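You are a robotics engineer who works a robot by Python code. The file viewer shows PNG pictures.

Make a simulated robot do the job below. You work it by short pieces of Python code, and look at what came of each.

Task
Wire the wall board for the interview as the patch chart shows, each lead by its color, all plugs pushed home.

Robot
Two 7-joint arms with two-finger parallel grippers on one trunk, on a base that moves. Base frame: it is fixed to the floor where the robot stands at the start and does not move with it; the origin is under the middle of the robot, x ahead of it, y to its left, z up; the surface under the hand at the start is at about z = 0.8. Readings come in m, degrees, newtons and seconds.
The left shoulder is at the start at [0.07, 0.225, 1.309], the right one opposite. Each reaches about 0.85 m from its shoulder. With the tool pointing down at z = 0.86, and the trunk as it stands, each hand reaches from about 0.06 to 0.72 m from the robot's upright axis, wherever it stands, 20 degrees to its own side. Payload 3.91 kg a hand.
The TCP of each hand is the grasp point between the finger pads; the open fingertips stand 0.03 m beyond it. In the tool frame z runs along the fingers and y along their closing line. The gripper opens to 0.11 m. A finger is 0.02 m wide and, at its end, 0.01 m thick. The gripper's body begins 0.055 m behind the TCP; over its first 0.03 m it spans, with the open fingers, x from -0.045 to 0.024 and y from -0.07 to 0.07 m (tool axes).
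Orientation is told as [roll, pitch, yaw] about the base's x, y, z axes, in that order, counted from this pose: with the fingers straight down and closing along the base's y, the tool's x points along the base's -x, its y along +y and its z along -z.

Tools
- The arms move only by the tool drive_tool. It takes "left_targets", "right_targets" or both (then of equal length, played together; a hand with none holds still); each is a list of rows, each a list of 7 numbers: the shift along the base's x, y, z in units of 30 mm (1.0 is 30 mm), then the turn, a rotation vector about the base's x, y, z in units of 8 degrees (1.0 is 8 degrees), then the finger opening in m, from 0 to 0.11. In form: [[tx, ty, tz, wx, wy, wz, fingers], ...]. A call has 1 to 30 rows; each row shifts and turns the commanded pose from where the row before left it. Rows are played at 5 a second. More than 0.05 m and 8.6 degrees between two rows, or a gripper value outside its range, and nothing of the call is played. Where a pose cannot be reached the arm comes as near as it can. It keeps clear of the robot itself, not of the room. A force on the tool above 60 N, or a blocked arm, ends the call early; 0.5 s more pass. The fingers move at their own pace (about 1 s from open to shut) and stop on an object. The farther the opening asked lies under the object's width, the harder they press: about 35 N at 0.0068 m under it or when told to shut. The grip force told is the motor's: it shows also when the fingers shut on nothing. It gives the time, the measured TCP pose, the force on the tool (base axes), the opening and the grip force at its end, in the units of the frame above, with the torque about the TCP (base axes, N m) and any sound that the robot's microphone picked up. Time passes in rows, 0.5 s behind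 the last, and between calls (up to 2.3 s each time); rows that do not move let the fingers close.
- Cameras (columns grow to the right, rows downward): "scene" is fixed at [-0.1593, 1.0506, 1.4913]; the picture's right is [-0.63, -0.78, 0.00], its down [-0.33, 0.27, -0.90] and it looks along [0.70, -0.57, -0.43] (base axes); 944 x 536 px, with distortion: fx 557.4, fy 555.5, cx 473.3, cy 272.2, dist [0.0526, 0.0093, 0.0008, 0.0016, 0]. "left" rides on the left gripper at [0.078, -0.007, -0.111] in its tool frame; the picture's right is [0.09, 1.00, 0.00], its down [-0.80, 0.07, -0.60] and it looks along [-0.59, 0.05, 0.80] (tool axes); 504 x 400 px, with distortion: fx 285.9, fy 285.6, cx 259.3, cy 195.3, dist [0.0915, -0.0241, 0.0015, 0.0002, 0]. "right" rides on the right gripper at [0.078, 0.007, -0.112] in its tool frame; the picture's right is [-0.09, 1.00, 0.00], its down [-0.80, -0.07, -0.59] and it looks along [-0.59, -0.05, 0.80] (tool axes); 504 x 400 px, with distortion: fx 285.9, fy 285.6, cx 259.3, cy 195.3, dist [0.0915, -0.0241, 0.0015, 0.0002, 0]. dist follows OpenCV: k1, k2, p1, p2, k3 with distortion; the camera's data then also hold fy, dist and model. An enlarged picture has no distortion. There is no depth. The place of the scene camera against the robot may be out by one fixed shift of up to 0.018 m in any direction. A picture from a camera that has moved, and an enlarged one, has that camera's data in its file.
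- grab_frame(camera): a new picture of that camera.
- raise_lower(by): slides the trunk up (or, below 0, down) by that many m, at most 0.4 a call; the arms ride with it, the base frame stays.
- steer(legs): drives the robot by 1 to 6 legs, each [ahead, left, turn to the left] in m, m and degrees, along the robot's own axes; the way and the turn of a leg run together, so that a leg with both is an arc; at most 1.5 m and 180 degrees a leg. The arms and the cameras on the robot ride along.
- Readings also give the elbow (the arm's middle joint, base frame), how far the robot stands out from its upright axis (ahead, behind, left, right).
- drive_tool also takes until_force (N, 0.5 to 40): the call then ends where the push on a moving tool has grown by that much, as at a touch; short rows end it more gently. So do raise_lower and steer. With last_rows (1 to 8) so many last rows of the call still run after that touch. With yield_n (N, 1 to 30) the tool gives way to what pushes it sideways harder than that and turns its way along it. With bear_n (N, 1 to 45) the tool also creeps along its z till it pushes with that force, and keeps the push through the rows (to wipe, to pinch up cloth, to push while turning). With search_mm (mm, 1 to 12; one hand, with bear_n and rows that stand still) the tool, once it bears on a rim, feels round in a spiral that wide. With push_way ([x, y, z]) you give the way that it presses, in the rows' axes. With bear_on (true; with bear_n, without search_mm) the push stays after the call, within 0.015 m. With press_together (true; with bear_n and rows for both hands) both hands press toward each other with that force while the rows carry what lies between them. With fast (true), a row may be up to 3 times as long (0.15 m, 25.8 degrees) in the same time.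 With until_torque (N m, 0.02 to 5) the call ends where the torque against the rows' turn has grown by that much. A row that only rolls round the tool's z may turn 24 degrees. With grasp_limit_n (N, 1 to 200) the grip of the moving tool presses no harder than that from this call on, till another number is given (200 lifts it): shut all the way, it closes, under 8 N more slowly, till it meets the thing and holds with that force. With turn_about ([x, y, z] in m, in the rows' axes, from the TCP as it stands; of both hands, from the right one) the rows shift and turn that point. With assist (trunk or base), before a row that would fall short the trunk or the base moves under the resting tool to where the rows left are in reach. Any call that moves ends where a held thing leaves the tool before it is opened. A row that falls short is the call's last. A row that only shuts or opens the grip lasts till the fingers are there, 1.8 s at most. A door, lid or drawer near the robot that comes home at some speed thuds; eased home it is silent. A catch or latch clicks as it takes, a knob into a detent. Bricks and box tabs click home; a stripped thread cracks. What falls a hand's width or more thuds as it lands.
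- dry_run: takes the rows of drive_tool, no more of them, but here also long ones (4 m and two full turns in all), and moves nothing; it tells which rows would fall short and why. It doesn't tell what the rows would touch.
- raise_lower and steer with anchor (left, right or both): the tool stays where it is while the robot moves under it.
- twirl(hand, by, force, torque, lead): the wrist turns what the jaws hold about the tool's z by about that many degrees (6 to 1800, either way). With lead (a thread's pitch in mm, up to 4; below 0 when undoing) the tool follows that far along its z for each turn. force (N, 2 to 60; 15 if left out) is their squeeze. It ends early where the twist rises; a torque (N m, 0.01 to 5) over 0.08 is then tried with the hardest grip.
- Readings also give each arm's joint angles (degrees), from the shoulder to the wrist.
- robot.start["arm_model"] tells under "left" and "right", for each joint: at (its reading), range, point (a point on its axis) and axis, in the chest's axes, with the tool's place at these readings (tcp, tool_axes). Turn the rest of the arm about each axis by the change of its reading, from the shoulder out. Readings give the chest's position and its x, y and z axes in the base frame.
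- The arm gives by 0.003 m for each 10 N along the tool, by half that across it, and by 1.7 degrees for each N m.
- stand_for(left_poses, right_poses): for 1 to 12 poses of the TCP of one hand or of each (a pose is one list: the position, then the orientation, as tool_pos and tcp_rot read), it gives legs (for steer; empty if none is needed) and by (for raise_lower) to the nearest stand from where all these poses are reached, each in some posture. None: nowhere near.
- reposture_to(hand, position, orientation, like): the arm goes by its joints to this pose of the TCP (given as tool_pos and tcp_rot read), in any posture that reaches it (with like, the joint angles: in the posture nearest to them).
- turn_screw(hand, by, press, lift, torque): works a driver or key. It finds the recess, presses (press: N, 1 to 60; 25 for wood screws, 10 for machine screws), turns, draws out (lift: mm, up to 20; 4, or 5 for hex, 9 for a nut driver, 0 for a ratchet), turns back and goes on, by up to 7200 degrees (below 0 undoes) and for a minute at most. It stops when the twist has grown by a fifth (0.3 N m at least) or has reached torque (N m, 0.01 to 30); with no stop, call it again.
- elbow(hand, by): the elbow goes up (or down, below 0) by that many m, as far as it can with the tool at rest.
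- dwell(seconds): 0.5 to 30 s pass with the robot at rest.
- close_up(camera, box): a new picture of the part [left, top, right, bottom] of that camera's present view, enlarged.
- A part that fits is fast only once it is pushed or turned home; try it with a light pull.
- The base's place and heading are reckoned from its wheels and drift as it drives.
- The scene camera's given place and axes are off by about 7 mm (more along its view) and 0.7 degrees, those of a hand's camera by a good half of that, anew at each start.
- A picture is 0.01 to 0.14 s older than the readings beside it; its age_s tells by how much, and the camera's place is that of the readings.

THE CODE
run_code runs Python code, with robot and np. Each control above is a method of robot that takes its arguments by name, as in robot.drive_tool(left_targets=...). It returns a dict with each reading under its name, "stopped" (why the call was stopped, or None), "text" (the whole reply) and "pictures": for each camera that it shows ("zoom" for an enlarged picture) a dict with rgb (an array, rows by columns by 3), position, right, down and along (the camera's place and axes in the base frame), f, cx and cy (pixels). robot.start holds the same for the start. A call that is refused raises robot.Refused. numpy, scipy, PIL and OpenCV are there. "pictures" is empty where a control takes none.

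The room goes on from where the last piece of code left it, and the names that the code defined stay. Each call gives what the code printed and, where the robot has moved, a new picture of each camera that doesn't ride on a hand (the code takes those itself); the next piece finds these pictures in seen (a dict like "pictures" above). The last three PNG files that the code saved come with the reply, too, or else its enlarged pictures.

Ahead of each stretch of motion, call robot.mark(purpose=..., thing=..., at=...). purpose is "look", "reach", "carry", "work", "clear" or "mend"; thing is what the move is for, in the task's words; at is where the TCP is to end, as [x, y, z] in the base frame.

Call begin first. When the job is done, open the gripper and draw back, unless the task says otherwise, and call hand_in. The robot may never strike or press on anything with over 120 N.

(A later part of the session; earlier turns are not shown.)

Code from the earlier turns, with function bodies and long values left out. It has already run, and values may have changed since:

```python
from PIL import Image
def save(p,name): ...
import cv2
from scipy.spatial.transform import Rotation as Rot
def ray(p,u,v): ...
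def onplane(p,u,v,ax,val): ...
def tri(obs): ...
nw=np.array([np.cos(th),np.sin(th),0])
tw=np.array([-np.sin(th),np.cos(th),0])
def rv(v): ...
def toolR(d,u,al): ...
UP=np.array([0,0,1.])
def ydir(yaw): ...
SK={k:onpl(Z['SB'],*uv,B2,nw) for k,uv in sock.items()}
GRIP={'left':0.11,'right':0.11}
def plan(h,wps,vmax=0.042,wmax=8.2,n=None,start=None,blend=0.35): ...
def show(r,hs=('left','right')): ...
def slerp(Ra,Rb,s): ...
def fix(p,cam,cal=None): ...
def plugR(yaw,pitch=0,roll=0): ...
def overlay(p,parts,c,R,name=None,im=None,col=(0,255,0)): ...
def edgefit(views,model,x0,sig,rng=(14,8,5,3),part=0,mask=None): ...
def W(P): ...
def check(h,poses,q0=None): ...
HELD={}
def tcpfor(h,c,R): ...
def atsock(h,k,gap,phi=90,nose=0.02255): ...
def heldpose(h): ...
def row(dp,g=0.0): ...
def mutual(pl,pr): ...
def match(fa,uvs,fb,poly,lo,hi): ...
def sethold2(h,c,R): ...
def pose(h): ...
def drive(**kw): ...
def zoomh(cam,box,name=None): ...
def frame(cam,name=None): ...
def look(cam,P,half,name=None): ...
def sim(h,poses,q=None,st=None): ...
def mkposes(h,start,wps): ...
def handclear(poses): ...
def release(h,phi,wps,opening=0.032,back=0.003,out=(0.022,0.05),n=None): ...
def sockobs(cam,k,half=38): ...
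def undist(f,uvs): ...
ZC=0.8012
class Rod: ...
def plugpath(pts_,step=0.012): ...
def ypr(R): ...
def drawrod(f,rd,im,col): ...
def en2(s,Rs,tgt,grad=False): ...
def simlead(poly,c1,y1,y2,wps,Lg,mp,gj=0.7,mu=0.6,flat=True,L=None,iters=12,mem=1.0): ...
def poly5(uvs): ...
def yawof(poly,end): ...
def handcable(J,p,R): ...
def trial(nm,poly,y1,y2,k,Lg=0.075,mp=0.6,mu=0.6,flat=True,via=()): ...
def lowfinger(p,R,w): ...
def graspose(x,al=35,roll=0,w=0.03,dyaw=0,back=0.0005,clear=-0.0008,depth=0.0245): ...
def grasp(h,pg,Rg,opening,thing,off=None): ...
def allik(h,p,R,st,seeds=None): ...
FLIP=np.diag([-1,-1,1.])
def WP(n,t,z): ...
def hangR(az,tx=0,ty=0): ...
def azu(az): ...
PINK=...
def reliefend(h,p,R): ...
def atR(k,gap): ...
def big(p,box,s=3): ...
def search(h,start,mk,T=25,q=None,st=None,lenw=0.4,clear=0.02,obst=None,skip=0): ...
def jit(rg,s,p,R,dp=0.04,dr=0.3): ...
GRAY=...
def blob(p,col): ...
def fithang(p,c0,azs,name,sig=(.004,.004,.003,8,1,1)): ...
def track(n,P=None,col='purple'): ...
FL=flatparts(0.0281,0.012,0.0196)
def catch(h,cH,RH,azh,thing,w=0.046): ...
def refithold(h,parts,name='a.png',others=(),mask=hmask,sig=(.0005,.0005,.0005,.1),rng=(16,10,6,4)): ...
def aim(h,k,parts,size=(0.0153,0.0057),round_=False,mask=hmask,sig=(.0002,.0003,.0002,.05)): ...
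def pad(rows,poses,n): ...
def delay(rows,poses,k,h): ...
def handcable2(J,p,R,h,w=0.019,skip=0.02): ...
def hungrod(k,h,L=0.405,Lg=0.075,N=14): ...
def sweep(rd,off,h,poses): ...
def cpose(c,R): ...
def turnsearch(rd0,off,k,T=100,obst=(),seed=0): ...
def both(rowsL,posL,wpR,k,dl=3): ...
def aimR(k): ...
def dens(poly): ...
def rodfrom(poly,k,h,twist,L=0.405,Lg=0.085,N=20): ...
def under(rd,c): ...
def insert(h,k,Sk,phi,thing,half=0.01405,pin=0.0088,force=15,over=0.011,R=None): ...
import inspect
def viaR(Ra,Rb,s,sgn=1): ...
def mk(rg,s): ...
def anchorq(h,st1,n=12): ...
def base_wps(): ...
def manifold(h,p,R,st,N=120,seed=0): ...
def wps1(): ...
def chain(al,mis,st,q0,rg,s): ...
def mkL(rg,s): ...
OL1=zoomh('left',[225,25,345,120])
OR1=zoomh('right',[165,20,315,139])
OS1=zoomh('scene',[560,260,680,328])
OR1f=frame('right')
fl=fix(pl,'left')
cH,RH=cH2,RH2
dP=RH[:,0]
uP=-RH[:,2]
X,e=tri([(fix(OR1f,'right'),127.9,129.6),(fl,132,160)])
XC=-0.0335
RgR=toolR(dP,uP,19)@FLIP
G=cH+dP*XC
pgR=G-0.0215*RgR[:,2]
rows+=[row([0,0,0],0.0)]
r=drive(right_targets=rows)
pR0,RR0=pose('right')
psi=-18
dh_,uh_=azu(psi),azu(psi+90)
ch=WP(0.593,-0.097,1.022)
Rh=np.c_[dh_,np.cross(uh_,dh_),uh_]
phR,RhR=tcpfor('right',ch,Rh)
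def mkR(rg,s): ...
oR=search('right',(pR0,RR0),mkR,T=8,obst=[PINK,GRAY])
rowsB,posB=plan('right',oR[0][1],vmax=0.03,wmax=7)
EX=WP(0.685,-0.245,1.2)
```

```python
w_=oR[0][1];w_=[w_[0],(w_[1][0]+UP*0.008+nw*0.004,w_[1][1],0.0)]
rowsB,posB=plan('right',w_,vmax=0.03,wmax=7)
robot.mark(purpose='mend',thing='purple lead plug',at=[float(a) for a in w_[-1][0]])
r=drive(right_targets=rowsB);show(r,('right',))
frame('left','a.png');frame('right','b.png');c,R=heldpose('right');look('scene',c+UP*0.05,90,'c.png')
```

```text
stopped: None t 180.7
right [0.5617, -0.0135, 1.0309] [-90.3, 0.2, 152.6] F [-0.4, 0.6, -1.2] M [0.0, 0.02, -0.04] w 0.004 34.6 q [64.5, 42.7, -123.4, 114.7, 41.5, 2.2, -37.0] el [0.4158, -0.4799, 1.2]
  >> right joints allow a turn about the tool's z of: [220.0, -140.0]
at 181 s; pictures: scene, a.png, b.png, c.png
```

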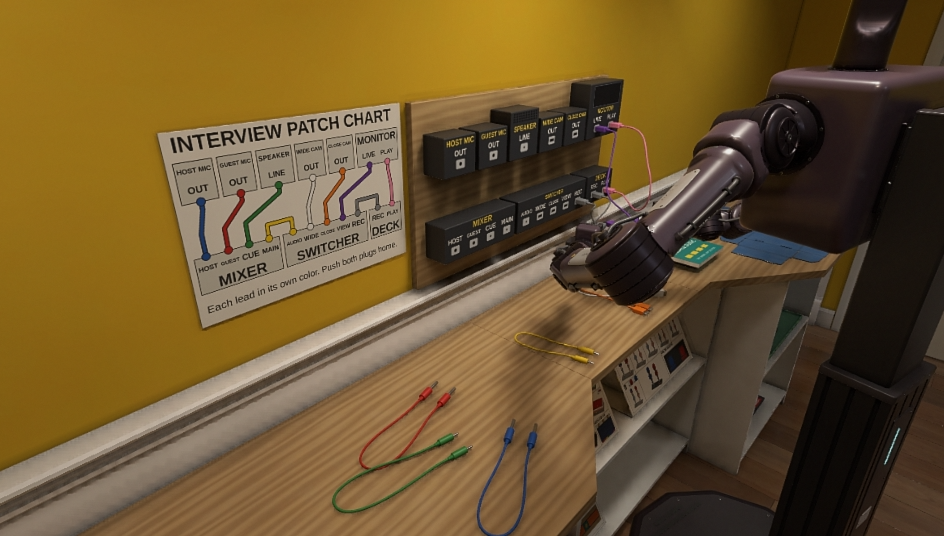

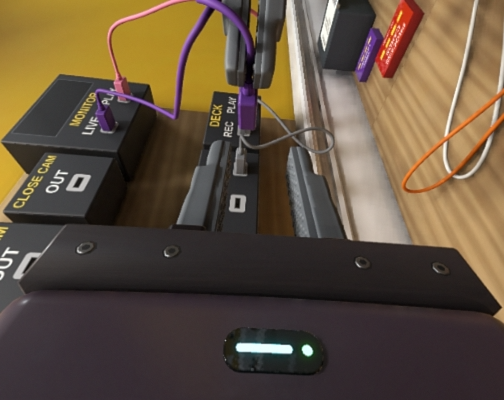

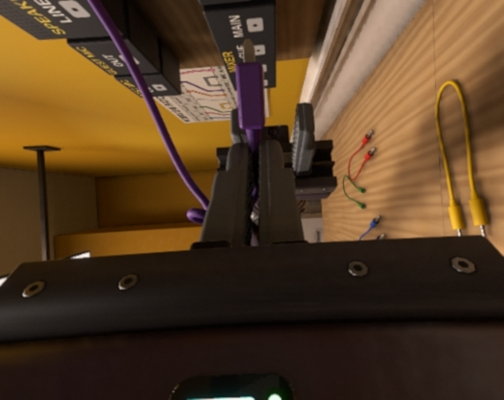

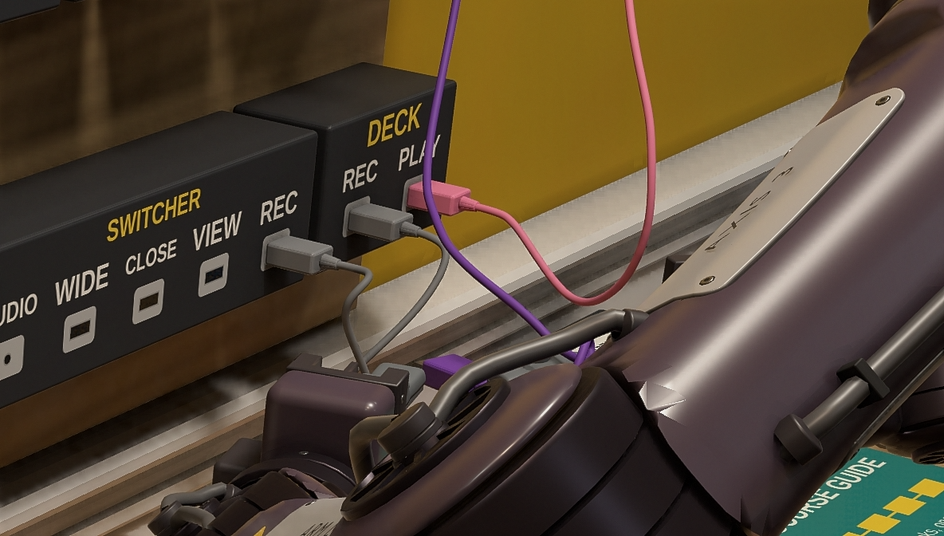

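```python
c,R=heldpose('right')
pr=look('right',c,50);pl=look('left',c,40);fr=fix(pr,'right');fl=fix(pl,'left')
mdl=lambda x:(FL,c+x[:3],R@rv(np.radians(x[3:])))
x,e,n=edgefit([fr],mdl,np.zeros(6),np.array([.001,.001,.002,3,3,6]),rng=(14,8,5,3));print(W(x[:3]),x[3:],e,n)
x2,e,n=edgefit([fl],mdl,x,np.array([.002,.002,.002,1,1,1]),rng=(14,8,5,3));print(W(x2[:3]),x2[3:],e,n)
overlay(fr,*mdl(x),'a.png');overlay(fl,*mdl(x2),'b.png');zoomh('left',[150,0,300,119],'c.png')
```

```text
[ 0.0007  0.0008 -0.0003] [-0.3609  0.9017  1.8562] 0.44706071517355084 60
[ 0.0007  0.0006 -0.0001] [-0.2091  0.7544  1.5064] 0.23903673129581046 49
at 181 s; pictures: a.png, b.png, c.png
```

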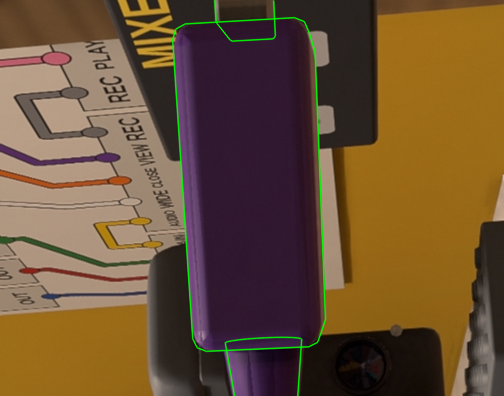

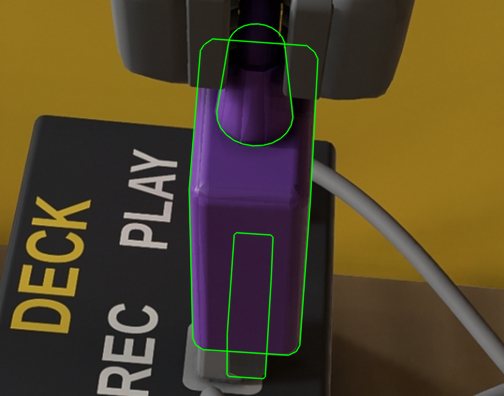

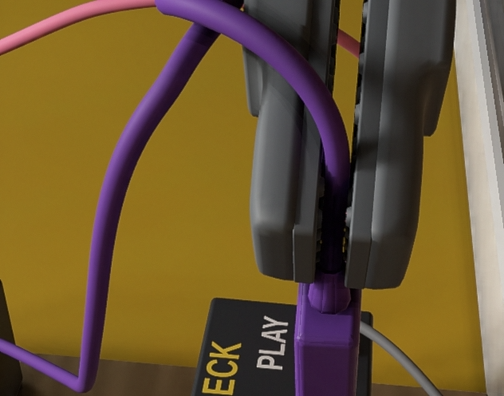

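```python
_,cP,RP=mdl(x2);dL,uL=RP[:,0],RP[:,2]
RgL=toolR(dL,uL,30);pgL=cP-0.0003*dL-0.0245*RgL[:,2]
robot.mark(purpose='mend',thing='purple lead plug',at=[float(a) for a in pgL])
rows,poses=plan('left',[(pgL+uL*0.024,RgL,0.028),(pgL,RgL,0.026)],vmax=0.016,wmax=4);rows+=[row([0,0,0],0.0)]
print(len(rows),robot.dry_run(left_targets=rows)['text'])
r=drive(left_targets=rows);show(r)
sethold2('left',cP,RP);refithold('left',FL);frame('right','b.png')
```

```text
7 every row is in reach
stopped: None t 183.1
left [0.5934, 0.0243, 1.0299] [-89.6, 1.2, 21.2] F [-0.7, 0.4, 0.7] M [-0.02, 0.02, -0.02] w 0.0109 35.7 q [-5.2, 59.1, -29.9, 115.0, -11.8, 28.7, 130.4] el [0.2598, 0.422, 1.1443]
right [0.5615, -0.0139, 1.0312] [-90.3, 0.1, 152.5] F [0.2, 0.2, -0.5] M [0.01, 0.03, -0.03] w 0.004 34.6 q [64.5, 42.7, -123.4, 114.7, 41.5, 2.1, -36.9] el [0.4158, -0.4799, 1.2]
  >> left joints allow a turn about the tool's z of: [310.0, -50.0]
alpha 30.072939821328674 [-0.001   0.      0.0249]
in hand [-0.      0.0005  0.0005  0.0067] 0.18 18 [-0.001   0.0005  0.0254]
at 183 s; pictures: scene, a.png, b.png
```

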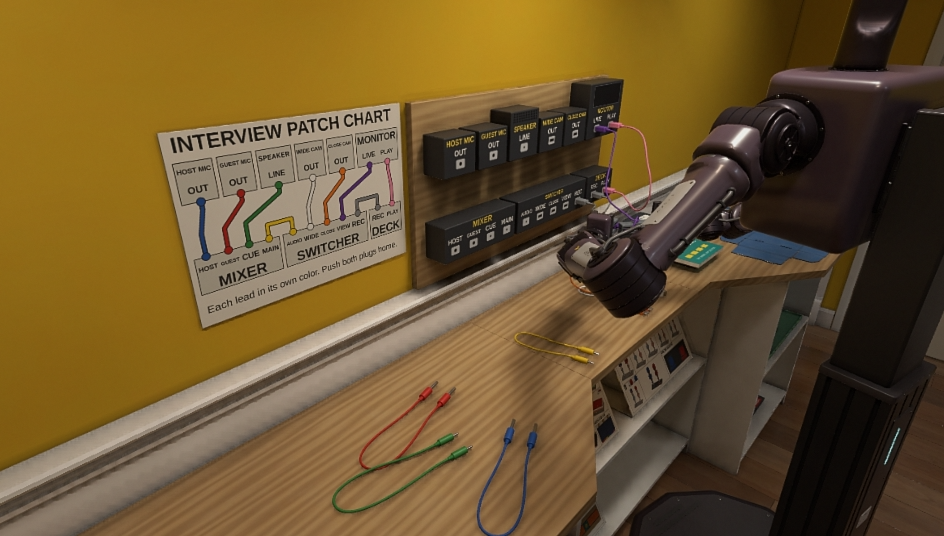

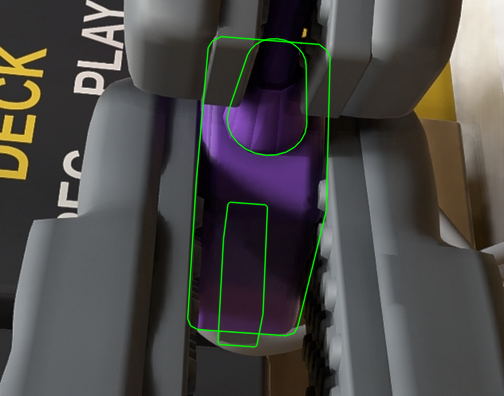

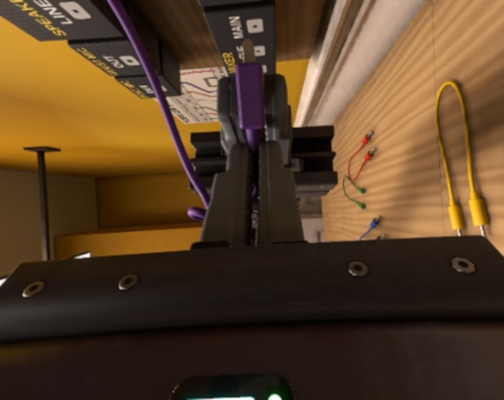

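```python
pR0,RR0=pose('right');zR=RR0[:,2]
g0=GRIP['right'];GRIP['right']=0.015
pw=pR0-zR*0.13-UP*0.03
rowsB,posB=plan('right',[(pR0-zR*0.045-UP*0.008,RR0,0.015),(pw,RR0,0.015)],start=(pR0-UP*0.003,RR0),vmax=0.025);GRIP['right']=g0
rowsB=[row(-UP*0.003,0.015)]+rowsB;posB=[(pR0,RR0)]+posB
pa,Ra=atsock('left','VIEW',0.042)
rowsA,posA=plan('left',[(pa,Ra,0.0)],vmax=0.02,wmax=4);rowsA,posA=delay(rowsA,posA,4,'left')
n=max(len(rowsA),len(rowsB));rowsA,posA=pad(rowsA,posA,n);rowsB,posB=pad(rowsB,posB,n)
print(n,W(pw),[min(float(handcable(o,p,R).min()) for p,R in posB) for o in(PINK,GRAY)]);mutual(posA,posB);check('left',posA)
t=robot.dry_run(left_targets=rowsA,right_targets=rowsB)['text'];print(t)
if 'every row' in t:
    robot.mark(purpose='mend',thing='purple lead plug',at=[float(a) for a in pa])
    r=drive(left_targets=rowsA,right_targets=rowsB);show(r)
    frame('left','a.png');frame('right','b.png');look('scene',SK['VIEW']+UP*0.05,80,'c.png')
```

```text
11 [ 0.4749 -0.2079  0.9993] [0.031, 0.101]
between arms [0.03 0.04 0.05 0.07 0.1  0.13 0.15 0.14 0.13 0.12 0.12]
clear {} q end [  2.  44. -32. 109.  -6.  11. 127.]
every row is in reach
stopped: None t 185.9
left [0.6822, 0.0002, 1.035] [-90.0, -0.1, 39.4] F [0.1, -0.8, -0.8] M [0.0, 0.04, 0.0] w 0.0109 34.9 q [2.0, 44.4, -32.4, 109.8, -5.6, 10.3, 126.7] el [0.2812, 0.3719, 1.0879]
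right [0.5021, -0.1318, 1.0] [-90.3, 0.1, 152.2] F [-1.3, -0.2, 1.0] M [-0.03, 0.0, -0.03] w 0.015 0.1 q [54.4, 65.8, -122.9, 119.9, 38.7, 22.5, -44.6] el [0.3118, -0.5502, 1.2197]
  >> left joints allow a turn about the tool's z of: [320.0, -80.0] | right joints allow a turn about the tool's z of: [220.0, -130.0]
at 186 s; pictures: scene, a.png, b.png, c.png
```

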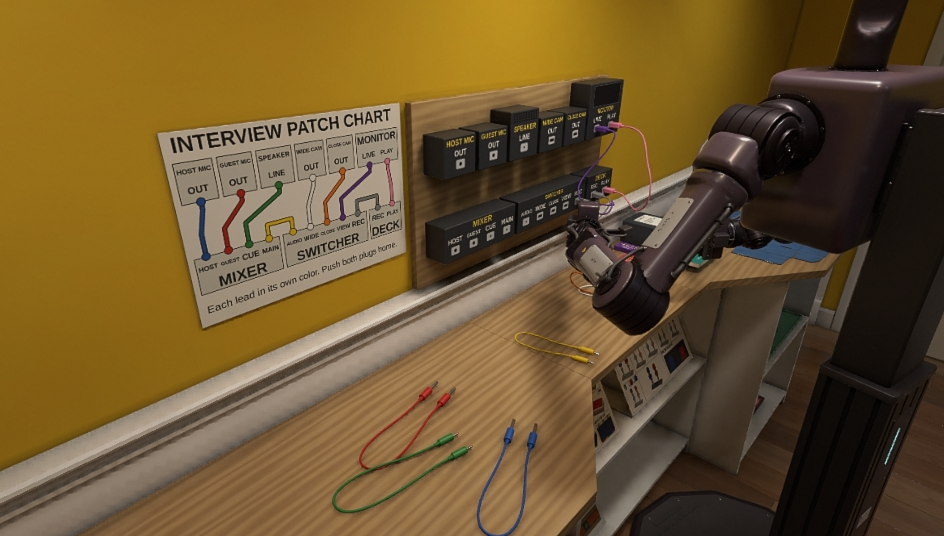

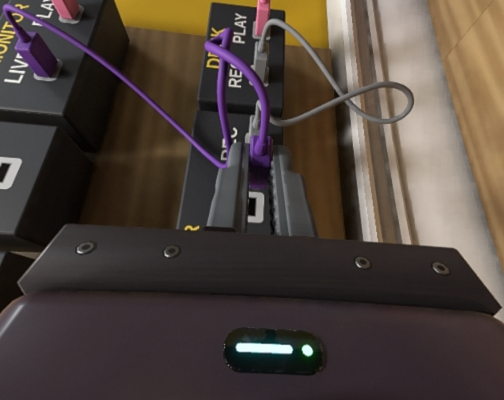

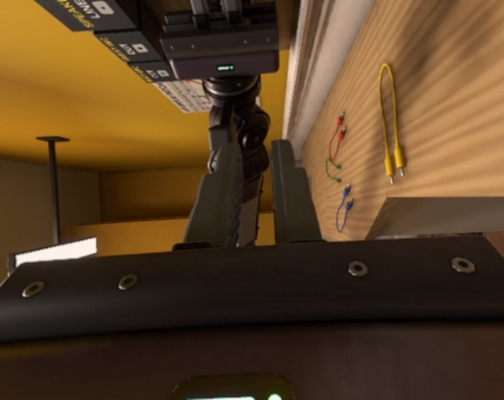

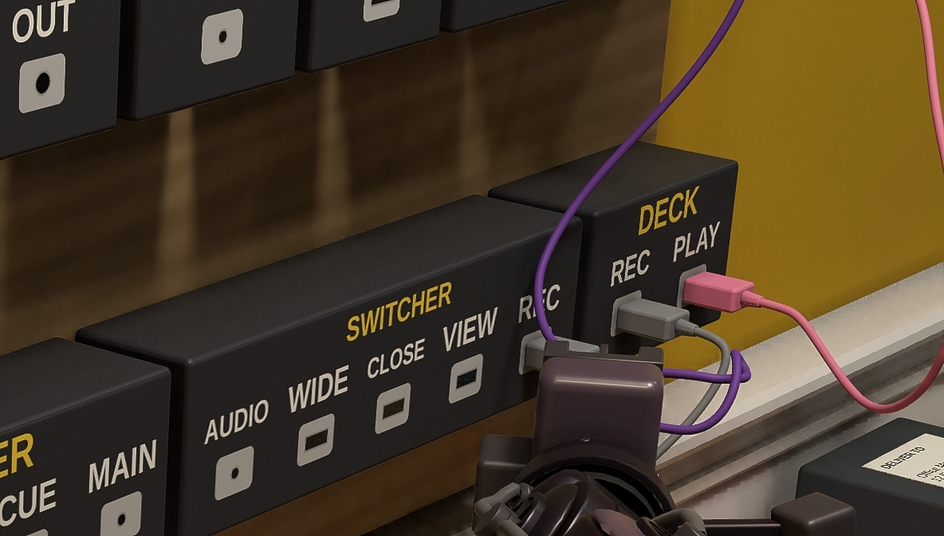

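```python
s=aim('left','VIEW',FL);zoomh('left',[160,20,340,240],'c.png')
```

```text
in hand [-0.001  -0.0001  0.0014 -0.0007] 0.3 26 [-0.002   0.0003  0.0268]
hole t,z mm 0.8 0.8 score 0.78
rel own [-0.063  -0.0023 -0.0006] axis [1.     0.0035 0.0001] [-0.0035  1.     -0.0004]
at 186 s; pictures: a.png, b.png, c.png
```

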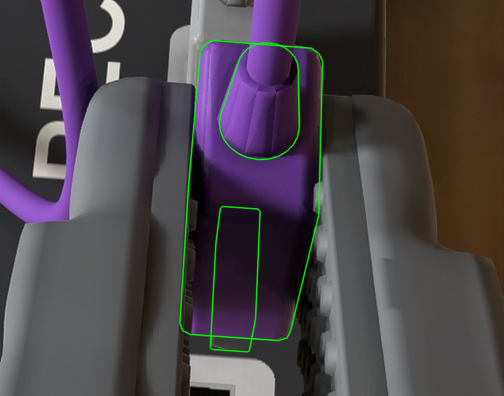

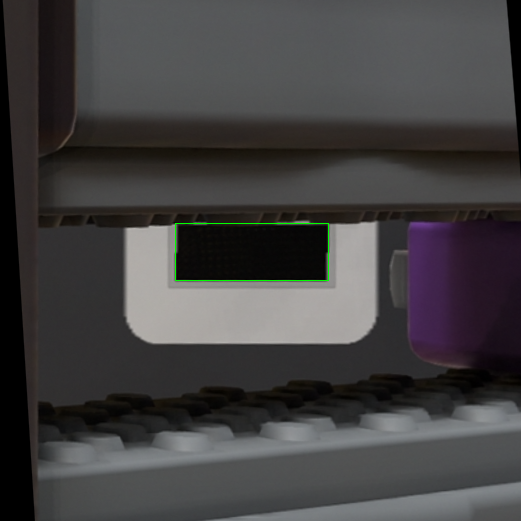

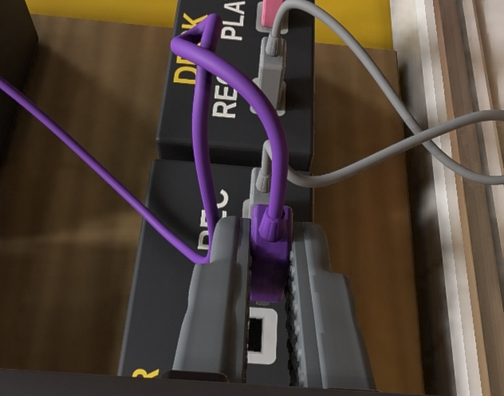

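```python
HELD['left']=(np.array([-0.0011,0.0003,0.0253]),HELD['left'][1])
r=insert('left','VIEW',s['mid']+tw*0.0004,90,'purple lead plug into VIEW')
zoomh('left',[160,20,340,240],'a.png');look('scene',SK['VIEW']+UP*0.03,70,'b.png')
```

```text
stopped: stopped in row 18 (left hand): the force on the tool changed by as much as was asked; the commanded pose now lies on the row's line, as far along as the tool got t 190.0
left [0.732, 0.0102, 1.0357] [-89.9, -0.1, 38.9] F [-4.2, -0.1, -1.2] M [-0.02, -0.01, 0.0] w 0.0109 35.4 q [10.4, 41.3, -32.3, 100.5, -11.3, 13.4, 128.3] el [0.3144, 0.357, 1.083]
  >> left joints allow a turn about the tool's z of: [330.0, -80.0] | heard: snap | stopped in row 18 (left hand): the force on the tool changed by as much as was asked; the commanded pose now lies on the row's line, as far along as the tool got
rel [-0.0142 -0.0016 -0.0007] home at -0.01405 F [-4.1627  0.5676 -1.2   ]
at 190 s; pictures: scene, a.png, b.png
```

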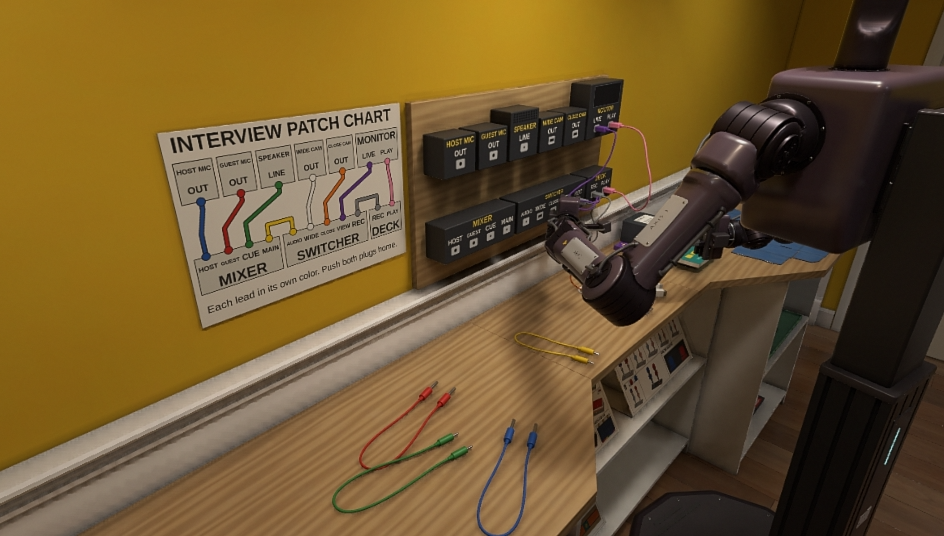

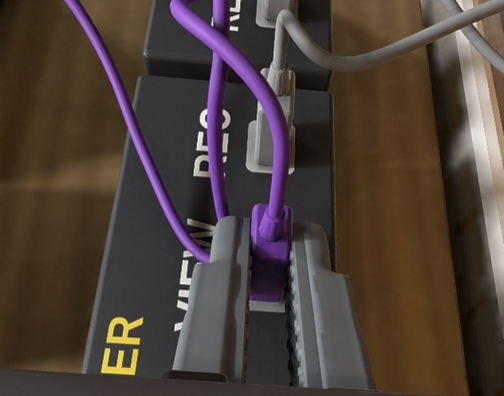

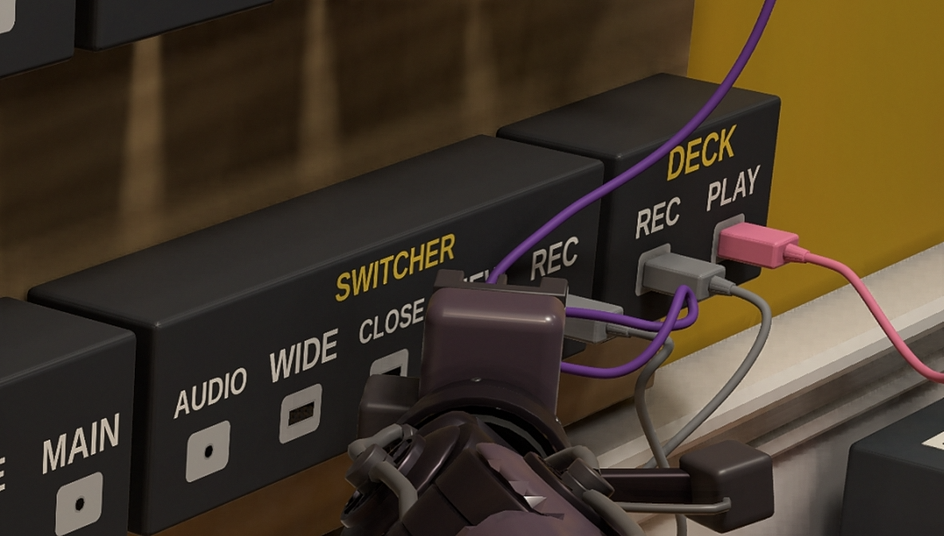

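```python
save(OL1,'a.png');save(OR1,'b.png');save(OS1,'c.png')
```

```text
at 190 s; pictures: a.png, b.png, c.png
```

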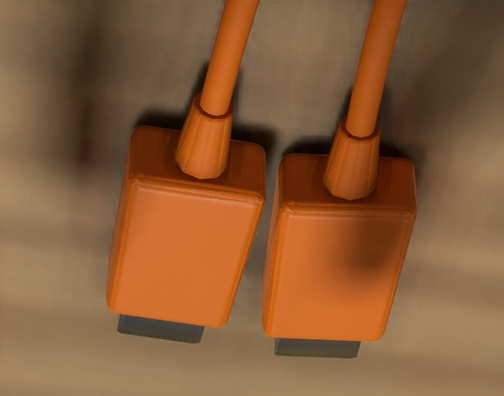

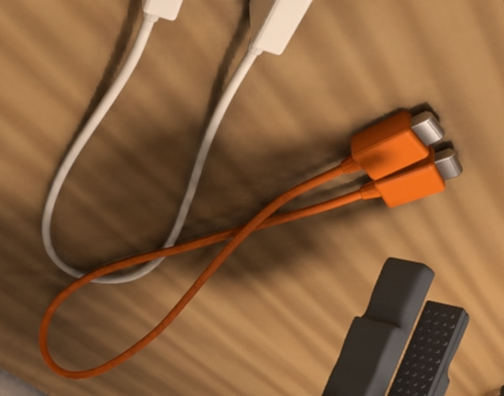

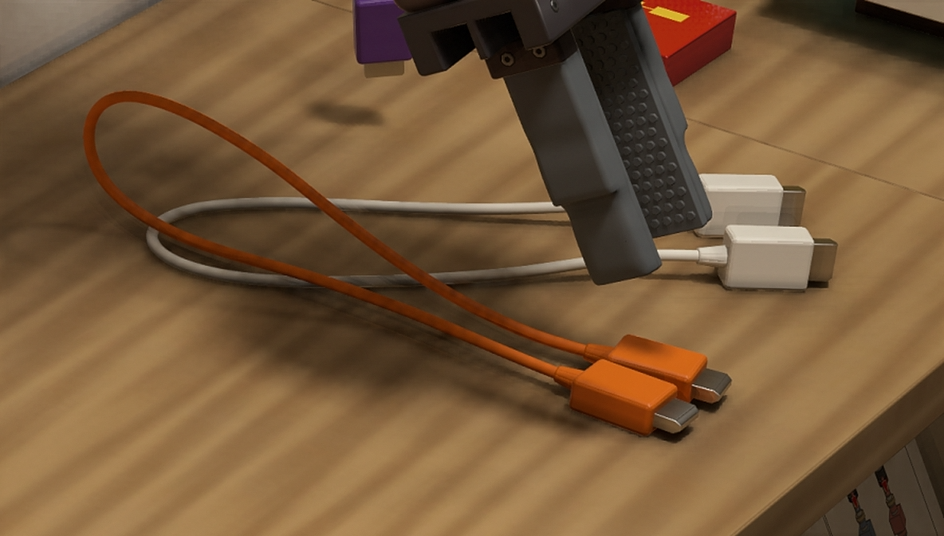

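```python
fa,fb,fl=fix(OS1,'scene'),fix(OR1,'right'),fix(OL1,'left')
XO={}
for nm,uvl,uvr in(('A',(180,250),(410,182)),('B',(340,272),(385,152))):
    P=onplane(fl,*uvl,2,ZC+0.012);P[2]=ZC+0.0065
    x,e,n=edgefit([fl,fb],lambda x:(FL,x[:3],plugR(*x[3:])),np.array([*P,-172,3,90.]),np.array([.003,.003,.001,6,4,4]),rng=(14,8,5,3));XO[nm]=x;print(nm,W(x[:3]),x[3:],e,n)
im=overlay(fl,FL,XO['A'][:3],plugR(*XO['A'][3:]));overlay(fl,FL,XO['B'][:3],plugR(*XO['B'][3:]),'a.png',im)
im=overlay(fb,FL,XO['A'][:3],plugR(*XO['A'][3:]));overlay(fb,FL,XO['B'][:3],plugR(*XO['B'][3:]),'b.png',im)
sa=[(555,372),(470,335),(380,300),(290,270),(200,243),(150,218),(105,182),(88,135),(100,103),(135,95),(200,117),(270,160),(330,208),(400,262),(460,300),(530,333),(585,350)]
ra=[(362,194),(300,214),(240,232),(170,249),(120,263),(80,283),(52,312),(43,345),(55,368),(85,373),(125,354),(165,320),(205,275),(245,232),(280,200),(320,178),(345,167)]
O=[]
for i,uv in enumerate(sa):
    try:print(i,match(fa,[uv],fb,np.array(ra[max(0,i-2):i+3],float),0.5,2.0))
    except Exception as ex:print(ex);break
```

```text
A [ 0.521  -0.1461  0.8051] [-170.7489    2.4635   89.544 ] 0.20933520640630626 65
B [ 0.5219 -0.1699  0.8052] [-162.2282    2.3199   89.473 ] 0.43724901712783754 68
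[ 0.563  -0.0583  0.8048] 2.7
0 [[ 0.563  -0.0583  0.8048]]
[ 0.5944 -0.0546  0.8063] 1.2
1 [[ 0.5944 -0.0546  0.8063]]
[ 0.6287 -0.051   0.806 ] 1.8
2 [[ 0.6287 -0.051   0.806 ]]
[ 0.6629 -0.0461  0.8048] 0.6
3 [[ 0.6629 -0.0461  0.8048]]
[ 0.6971 -0.04    0.8031] 1.1
4 [[ 0.6971 -0.04    0.8031]]
[ 0.7162 -0.0355  0.8065] 0.7
5 [[ 0.7162 -0.0355  0.8065]]
[ 0.7337 -0.0308  0.8149] 1.0
6 [[ 0.7337 -0.0308  0.8149]]
[ 0.7262 -0.0104  0.8419] 0.7
7 [[ 0.7262 -0.0104  0.8419]]
[ 0.7357 -0.0264  0.8458] 2.9
8 [[ 0.7357 -0.0264  0.8458]]
[ 0.7296 -0.0371  0.8481] 0.4
9 [[ 0.7296 -0.0371  0.8481]]
[ 0.6987 -0.0346  0.8521] 0.5
10 [[ 0.6987 -0.0346  0.8521]]
[ 0.6729 -0.0414  0.8439] 0.8
11 [[ 0.6729 -0.0414  0.8439]]
[ 0.6506 -0.0473  0.8328] 1.9
12 [[ 0.6506 -0.0473  0.8328]]
[ 0.6267 -0.0565  0.8194] 0.9
13 [[ 0.6267 -0.0565  0.8194]]
[ 0.6071 -0.0649  0.8106] 1.0
14 [[ 0.6071 -0.0649  0.8106]]
[ 0.5841 -0.073   0.8053] 2.3
15 [[ 0.5841 -0.073   0.8053]]
[ 0.5654 -0.0773  0.8056] 1.3
16 [[ 0.5654 -0.0773  0.8056]]
at 190 s; pictures: a.png, b.png
```

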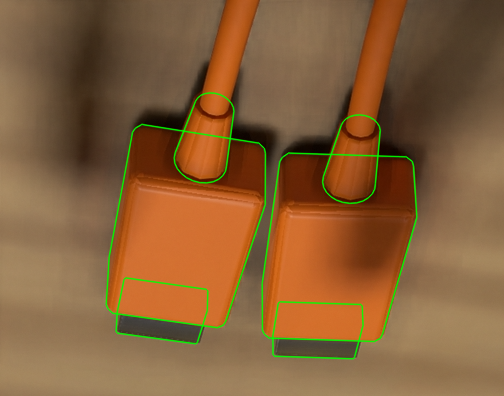

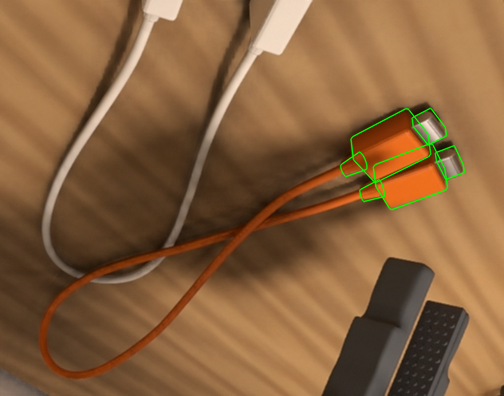

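```python
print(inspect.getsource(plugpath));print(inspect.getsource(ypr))
ORP=np.array([[0.544,-0.0606,0.807],[0.5944,-0.0546,0.8055],[0.6629,-0.0461,0.8045],[0.6971,-0.04,0.8045],[0.7162,-0.0355,0.807],[0.735,-0.031,0.820],[0.738,-0.030,0.838],[0.722,-0.033,0.851],[0.6987,-0.0366,0.8521],[0.6729,-0.0414,0.8439],[0.6506,-0.0473,0.8328],[0.6267,-0.0565,0.8194],[0.6071,-0.0649,0.8116],[0.5841,-0.073,0.807],[0.5654,-0.0773,0.807]])
cA=XO['A'][:3].copy();cB=XO['B'][:3].copy();cA[2]=cB[2]=ZC+0.0062
RA_=plugR(XO['A'][3],0,90);RB_=plugR(XO['B'][3],0,90)
ORP[0]=cA-RA_[:,0]*0.025;ORP[-1]=cB-RB_[:,0]*0.025
print('len',np.linalg.norm(np.diff(ORP,axis=0),axis=1).sum())
def simflat(poly,c1,R1,R2,way,mem,Lg=0.075,mp=0.6,mu=0.6):
    L=np.linalg.norm(np.diff(poly,axis=0),axis=1).sum()*1.005;rd=Rod(L,Lg,mp,0.7,mu);rd.base(c1,R1);rd.init(poly,R2)
    Rp=rd.R0
    for i in range(len(rd.Rs)-1):
        t=rd.Rs[i][:,0];ax=np.cross(Rp[:,0],t);Rp=rv(ax/max(np.linalg.norm(ax),1e-9)*np.arccos(np.clip(Rp[:,0]@t,-1,1)))@Rp;rd.Rs[i]=Rp
    rd.Rs[-1]=R2 if R2[:,2]@Rp[:,2]>0 else R2@np.diag([1,-1,-1.])
    rd.X0=rd.geom(rd.Rs)[1]
    Rp=np.concatenate([rd.R0[None],rd.Rs[:-1]]);rd.k0=mem*Rot.from_matrix(np.einsum('nji,njk->nik',Rp,rd.Rs)).as_rotvec()
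    rd.solve(None,20);rd.follow(plugpath([(c1,R1)]+way),12);return rd
import matplotlib;matplotlib.use('Agg');import matplotlib.pyplot as plt
```

```text
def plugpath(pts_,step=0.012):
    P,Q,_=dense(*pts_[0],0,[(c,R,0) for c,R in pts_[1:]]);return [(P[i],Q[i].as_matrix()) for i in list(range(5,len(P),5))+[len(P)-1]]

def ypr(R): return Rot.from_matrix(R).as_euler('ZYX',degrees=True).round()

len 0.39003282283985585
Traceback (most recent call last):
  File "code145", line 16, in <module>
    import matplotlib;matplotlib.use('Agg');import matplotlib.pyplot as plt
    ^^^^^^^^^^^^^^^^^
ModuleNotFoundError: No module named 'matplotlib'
at 190 s; pictures: none, as the robot has not moved
```

```python
def drawrods(items,name,extra=()):
    ims=[]
    for title,rd in items:
        im=np.full((300,560,3),255,'uint8');J,X=rd.geom(rd.Rs);c,R=rd.plug()
        def tv(P):w=W(np.array(P));return np.c_[140-(w[:,1]-TC)*600,280-(w[:,0]-0.35)*600].astype(np.int32)
        def sv(P):w=W(np.array(P));return np.c_[300+(w[:,0]-0.38)*600,290-(w[:,2]-0.8)*600].astype(np.int32)
        for f in(tv,sv):
            cv2.polylines(im,[f([WP(0.465,TC+0.22,0.8),WP(0.465,TC-0.22,0.8),WP(0.75,TC-0.22,0.8),WP(0.75,TC+0.22,0.8),WP(0.75,TC+0.22,1.25)])],False,(150,150,150))
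            for o in extra:cv2.polylines(im,[f(o)],False,(150,80,200),1)
            cv2.polylines(im,[f(J)],False,(255,120,0),2);cv2.polylines(im,[f([c-R[:,0]*0.02,c+R[:,0]*0.022])],False,(200,0,0),5)
        cv2.putText(im,title,(3,12),0,0.42,(0,0,0));ims.append(im)
    while len(ims)%2:ims.append(ims[0]*0+255)
    Image.fromarray(np.vstack([np.hstack(ims[i:i+2]) for i in range(0,len(ims),2)])).save(name)
TC=-0.12;items=[]
Rz_=lambda a:rv([0,0,np.radians(a)])
for which in'AB':
  poly,c1,R1,R2=(ORP,cA,RA_,RB_) if which=='A' else(ORP[::-1],cB,RB_,RA_)
  y1=XO[which][3]
  for sg in(1,-1):
    tot=(9.1-y1)%360;tot=tot if sg>0 else tot-360
    for mem in(0.3,0.9):
      way=[(c1+UP*0.06,Rz_(tot*0.15)@R1),(WP(0.54,-0.12,0.94),Rz_(tot*0.55)@R1),(WP(0.58,-0.085,1.0),Rz_(tot)@R1),(SK['CLOSE']-nw*0.06,Rz_(tot)@R1),(SK['CLOSE']-nw*0.014,Rz_(tot)@R1)]
      rd=simflat(poly,c1,R1,R2,way,mem);c,R=rd.plug();t=f'{which} {sg} mem{mem} {W(c).round(3)} {ypr(R)}';print(t);items.append((t,rd))
drawrods(items,'a.png')
```

```text
A 1 mem0.3 [ 0.533 -0.171  0.807] [-89.  -0.  90.]
A 1 mem0.9 [ 0.532 -0.174  0.807] [-94.  -0.  90.]
A -1 mem0.3 [ 0.523 -0.169  0.807] [-142.   -0.   91.]
A -1 mem0.9 [ 0.52  -0.167  0.807] [-160.    0.   90.]
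B 1 mem0.3 [ 0.52  -0.149  0.807] [-160.   -0.   90.]
B 1 mem0.9 [ 0.521 -0.151  0.807] [-134.   -0.   90.]
B -1 mem0.3 [ 0.52  -0.144  0.807] [-159.   -0.   90.]
B -1 mem0.9 [ 0.519 -0.144  0.807] [-173.   -0.   90.]
at 190 s; pictures: a.png
```

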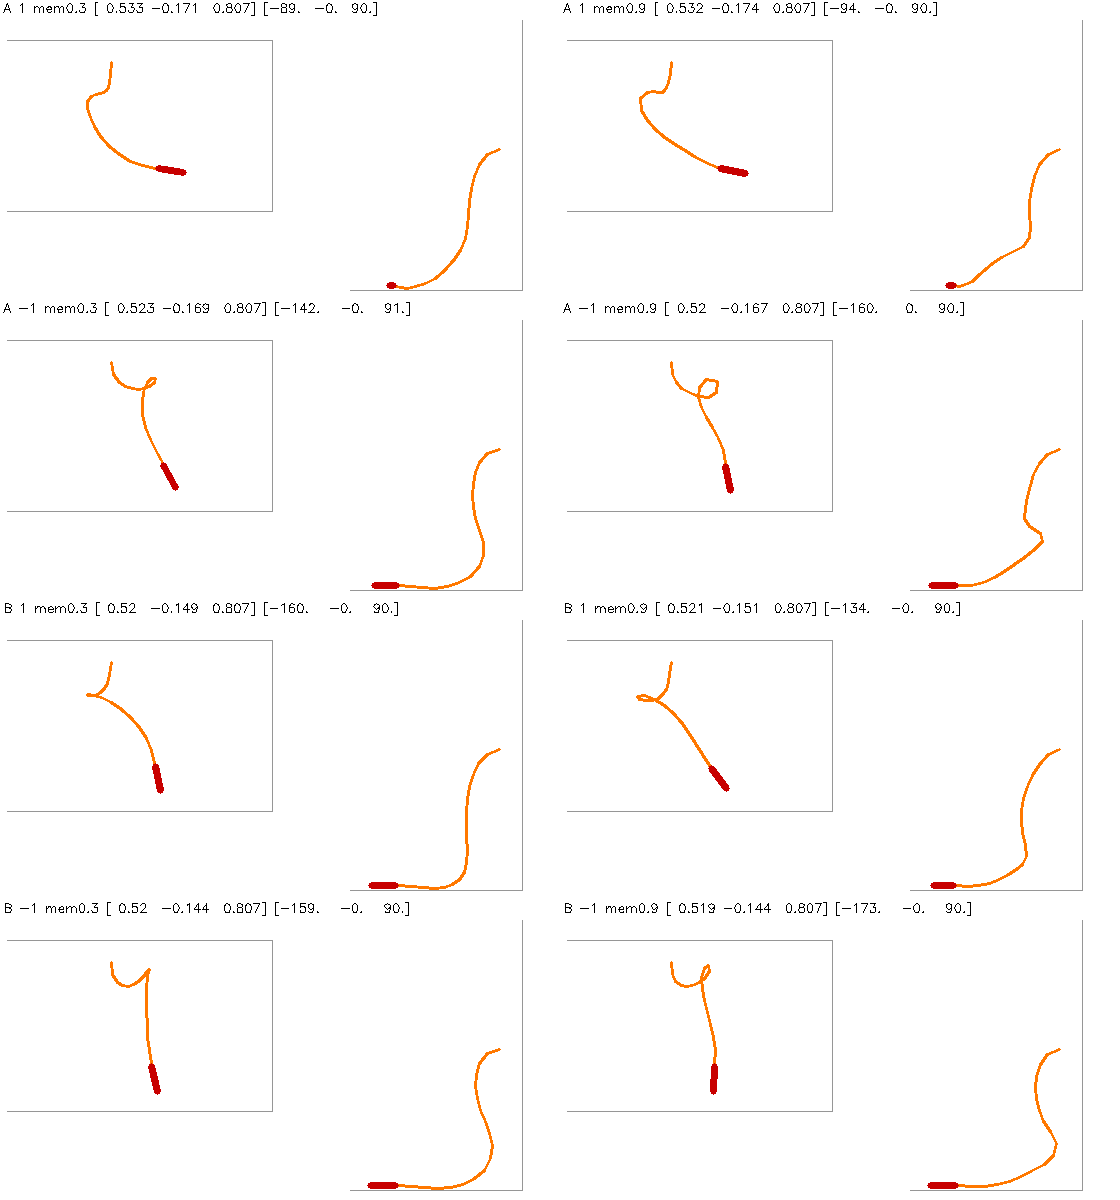

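```python
PURP=np.array([WP(*a) for a in[(0.712,-0.243,1.215),(0.69,-0.235,1.18),(0.725,-0.17,1.10),(0.735,-0.12,1.06),(0.68,-0.155,1.05),(0.635,-0.17,1.05),(0.655,-0.135,1.03),(0.712,-0.128,1.035)]])
pR0,RR0=pose('right');dA=ydir(XO['A'][3]);tot=(9.1-XO['A'][3])%360
for flip in(0,1):
  for al in(0,12):
    Rg_=toolR(dA,UP,al)@(FLIP if flip else np.eye(3));pg_=cA-dA*0.034-0.025*Rg_[:,2];pre_=pg_-Rg_[:,2]*0.05
    for sgn in(1,-1):
        ro=viaR(RR0,Rg_,1,sgn)[1]
        if abs(ro)>200:continue
        A=mkposes('right',(pR0,RR0),[((pR0+pre_)/2,viaR(RR0,Rg_,0.5,sgn)[0],0),(pre_,Rg_,0)]);Q,e,m=sim('right',A)
        ce=WP(0.58,-0.085,1.0);pe=ce+Rz_(tot)@(pg_-cA)
        B=mkposes('right',(pg_,Rg_),[(pg_+UP*0.06,Rz_(tot*0.15)@Rg_,0),(WP(0.53,-0.125,0.965),Rz_(tot*0.55)@Rg_,0),(pe,Rz_(tot)@Rg_,0)]);Q2,e2,m2=sim('right',B,Q[-1])
        print(flip,al,round(ro),len(A),np.degrees(Q[-1]).round(),round(e,4),m.min().round(),'|',len(B),np.degrees(Q2[-1]).round(),round(e2,4),m2.min().round(),[min(float(handcable(o,p,R).min()) for p,R in A+B) for o in(PINK,GRAY,PURP)])
```

```text
0 0 -37 14 [  86.    5. -117.   88.  -63.   -3.  -18.] 0.0 19.0 | 24 [ 126.  -11. -128.  101.  -40.   27. -170.] 0.0004 2.0 [0.015, 0.031, -0.003]
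0 12 -27 14 [  89.   -3. -123.   74.  -63.   19.  -24.] 0.0 20.0 | 24 [ 134.  -16. -130.  110.  -33.   14. -160.] 0.0002 6.0 [-0.003, 0.005, -0.014]
1 0 143 22 [ 66.  10. -90.  83. -82. -23. 150.] 0.0002 2.0 | 24 [ 94.   1. -97.  93. -83.   4. -10.] 0.0004 0.0 [0.052, 0.067, 0.026]
1 12 153 24 [ 72.   2. -98.  66. -83.  -3. 143.] 0.0003 1.0 | 24 [ 105.   -0. -108.  105.  -70.   -2.    3.] 0.0002 0.0 [0.047, 0.038, -0.014]
at 190 s; pictures: none, as the robot has not moved
```

```python
RgR=toolR(dA,UP,0);pgR=cA-dA*0.0345;pgR[2]=ZC+0.0008+0.03;preR=pgR+UP*0.045
def mkR(rg,s):
    a=jit(rg,s,(pR0+preR)/2-nw*0.02+tw*0.02,slerp(RR0,RgR,0.5),0.02,0.2);return [(a[0],a[1],0.013),(preR,RgR,0.012)]
oR=search('right',(pR0,RR0),mkR,T=6,obst=[PINK,GRAY,PURP])
psi=-20;dh_,uh_=azu(psi),azu(psi+90);ch=WP(0.565,-0.075,0.975)
RhL=toolR(dh_,uh_,30);preL=ch-0.0245*RhL[:,2]+uh_*0.085
rowsA,posA=release('left',90,[(preL,RhL,0.03)],opening=0.022)
rowsB,posB=plan('right',oR[0][1]);rowsB,posB=delay(rowsB,posB,3,'right')
n=max(len(rowsA),len(rowsB));rowsA,posA=pad(rowsA,posA,n);rowsB,posB=pad(rowsB,posB,n)
mutual(posA,posB);check('left',posA);check('right',posB);print(n,W(preL),[min(float(handcable(o,p,R).min()) for p,R in posB) for o in(PINK,GRAY,PURP,ORP)])
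print(robot.dry_run(left_targets=rowsA,right_targets=rowsB)['text'])
```

```text
105 tried
8.3 14 0.0 23.3 0.088 0.006 [  90.    2. -123.   89.  -57.    1.  -15.]
7.9 14 0.0 21.3 0.088 0.005 [  86.    5. -117.   88.  -62.   -3.  -19.]
7.9 14 0.0 22.0 0.088 0.005 [  89.    3. -122.   88.  -58.    0.  -16.]
between arms [0.14 0.14 0.15 0.17 0.19 0.21 0.2  0.19 0.19 0.18 0.16 0.14 0.12 0.11 0.1  0.08 0.08]
clear {('hand', 'boxes'): (0.022, 0)} q end [-13.  65. -27. 102. -10.  50. 127.]
clear {} q end [  90.    2. -123.   89.  -57.    1.  -15.]
17 [0.5898 0.029  0.975 ] [0.01, 0.027, 0.006, 0.114]
every row is in reach
at 190 s; pictures: scene
```

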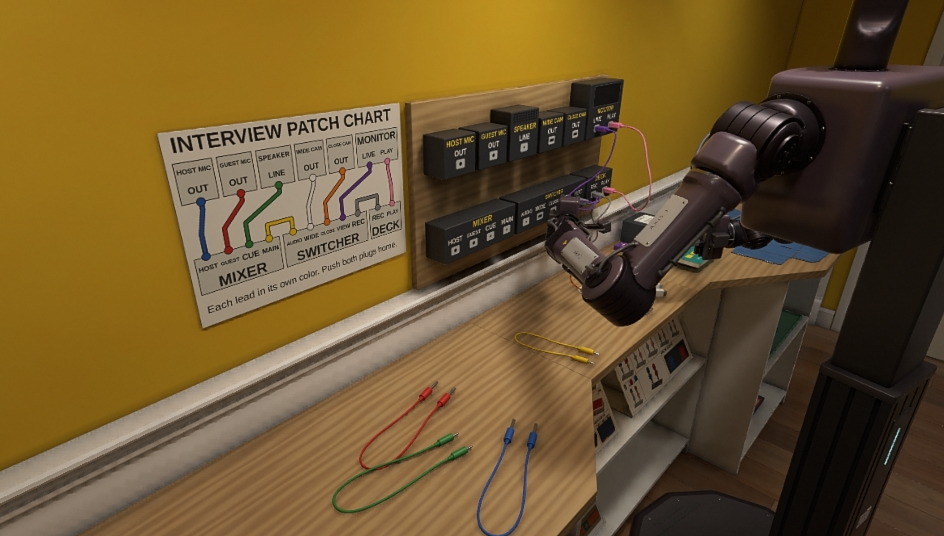

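```python
FLa=frame('left')
rowsA,posA=release('left',90,[(preL,RhL,0.03)],opening=0.022)
robot.mark(purpose='clear',thing='purple lead plug',at=[float(a) for a in preL])
r=drive(left_targets=rowsA);show(r,('left',))
pl=zoomh('left',[100,0,400,238],'a.png');ps=look('scene',SK['VIEW']+UP*0.03-nw*0.05,70,'b.png')
```

```text
stopped: None t 192.5
left [0.5789, 0.1233, 0.9754] [-89.9, 0.0, 19.6] F [0.4, -0.5, 0.5] M [-0.01, 0.0, 0.0] w 0.0296 0.1 q [-13.9, 65.4, -26.0, 102.8, -9.1, 48.7, 126.8] el [0.245, 0.4397, 1.1755]
  >> left joints allow a turn about the tool's z of: [320.0, -70.0]
at 192 s; pictures: scene, a.png, b.png
```

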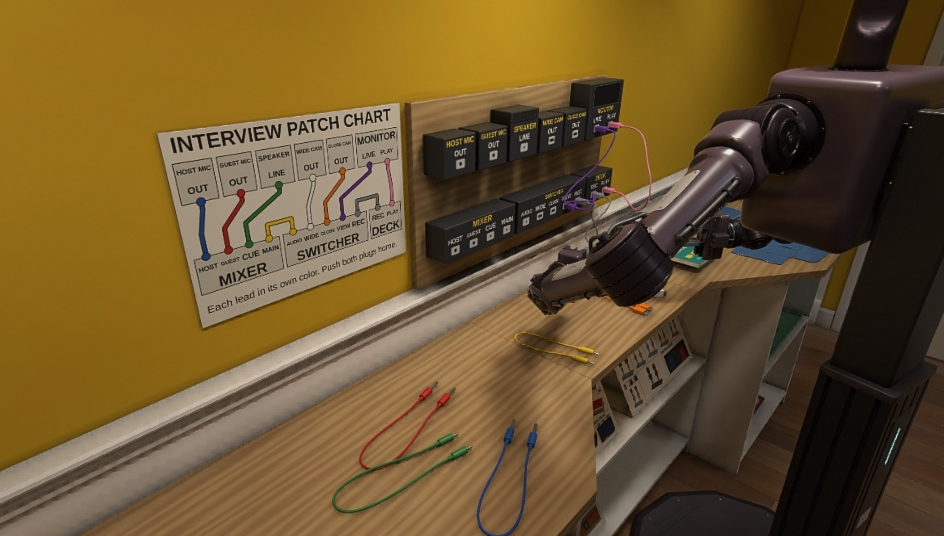

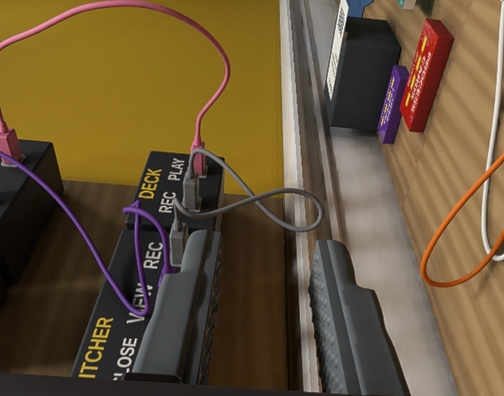

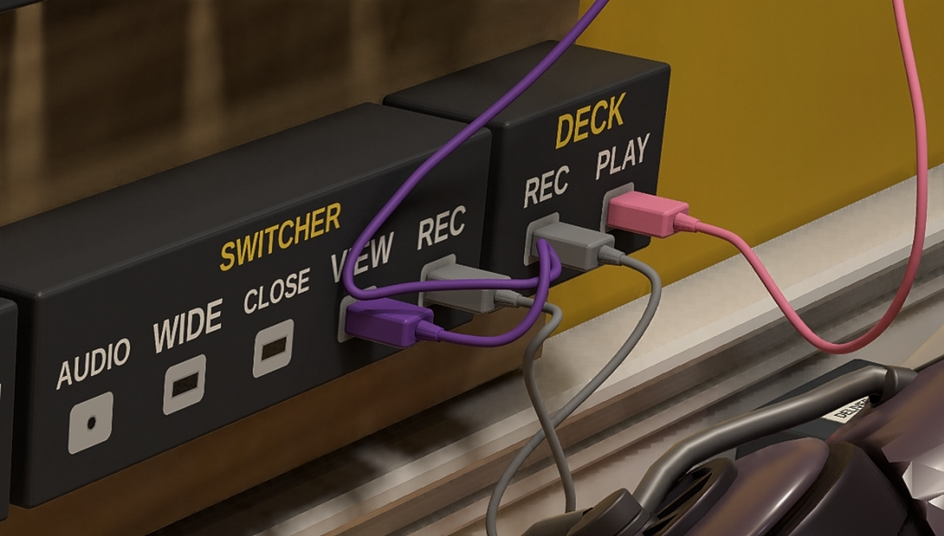

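```python
fl=fix(pl,'left');fs=fix(ps,'scene')
for a,b in(((548,255),(130,209)),((352,285),(142,314)),((490,341),(160,235)),((920,160),(100,3)),((835,347),(228,70)),((492,520),(322,212))):
    X,e=tri([(fs,*a),(fl,*b)]);print(W(X).round(3),e)
```

```text
[ 0.691 -0.16   1.064] [0.0003, 0.0003]
[ 0.744 -0.11   1.052] [0.0002, 0.0002]
[ 0.692 -0.129  1.038] [0.0023, 0.0023]
[ 0.598 -0.269  1.096] [0.0015, 0.0015]
[ 0.642 -0.303  1.006] [0.0033, 0.0033]
[ 0.76  -0.27   0.909] [0.0047, 0.0047]
at 192 s; pictures: none, as the robot has not moved
```

```python
PURP=np.array([WP(*a) for a in[(0.712,-0.243,1.215),(0.69,-0.235,1.18),(0.73,-0.17,1.10),(0.744,-0.11,1.052),(0.70,-0.135,1.05),(0.68,-0.16,1.06),(0.68,-0.135,1.04),(0.712,-0.128,1.035)]])
pR0,RR0=pose('right');preR=pgR+UP*0.04
oR=search('right',(pR0,RR0),mkR,T=5,obst=[PINK,GRAY,PURP])
rowsB,posB=plan('right',oR[0][1]);print([[float(handcable(o,p,R).min()) for p,R in posB] for o in(PINK,)])
t=robot.dry_run(right_targets=rowsB)['text'];print(t)
if 'every row' in t and oR[0][6]>0.012:
    robot.mark(purpose='reach',thing='orange lead plug',at=[float(a) for a in pgR])
    r=drive(right_targets=rowsB);show(r,('right',))
    pr=look('right',cA-dA*0.015,70,'a.png');ps=look('scene',cA-dA*0.02+UP*0.02,35,'b.png');frame('left','c.png')
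```

```text
1 tried
11.3 14 0.0 19.9 0.088 0.022 [  87.    4. -120.   87.  -60.   -2.  -18.]
[[0.12, 0.102, 0.083, 0.065, 0.049, 0.04, 0.033, 0.024, 0.022, 0.045, 0.055, 0.064, 0.077, 0.078]]
every row is in reach
stopped: None t 195.8
right [0.5715, -0.0543, 0.8724] [-0.3, -0.2, -170.8] F [0.5, 0.2, 0.4] M [-0.03, 0.04, -0.04] w 0.013 0.1 q [87.0, 4.6, -119.2, 88.8, -60.1, -2.3, -17.9] el [0.5172, -0.3019, 1.2811]
  >> right joints allow a turn about the tool's z of: [200.0, -170.0]
at 196 s; pictures: scene, a.png, b.png, c.png
```

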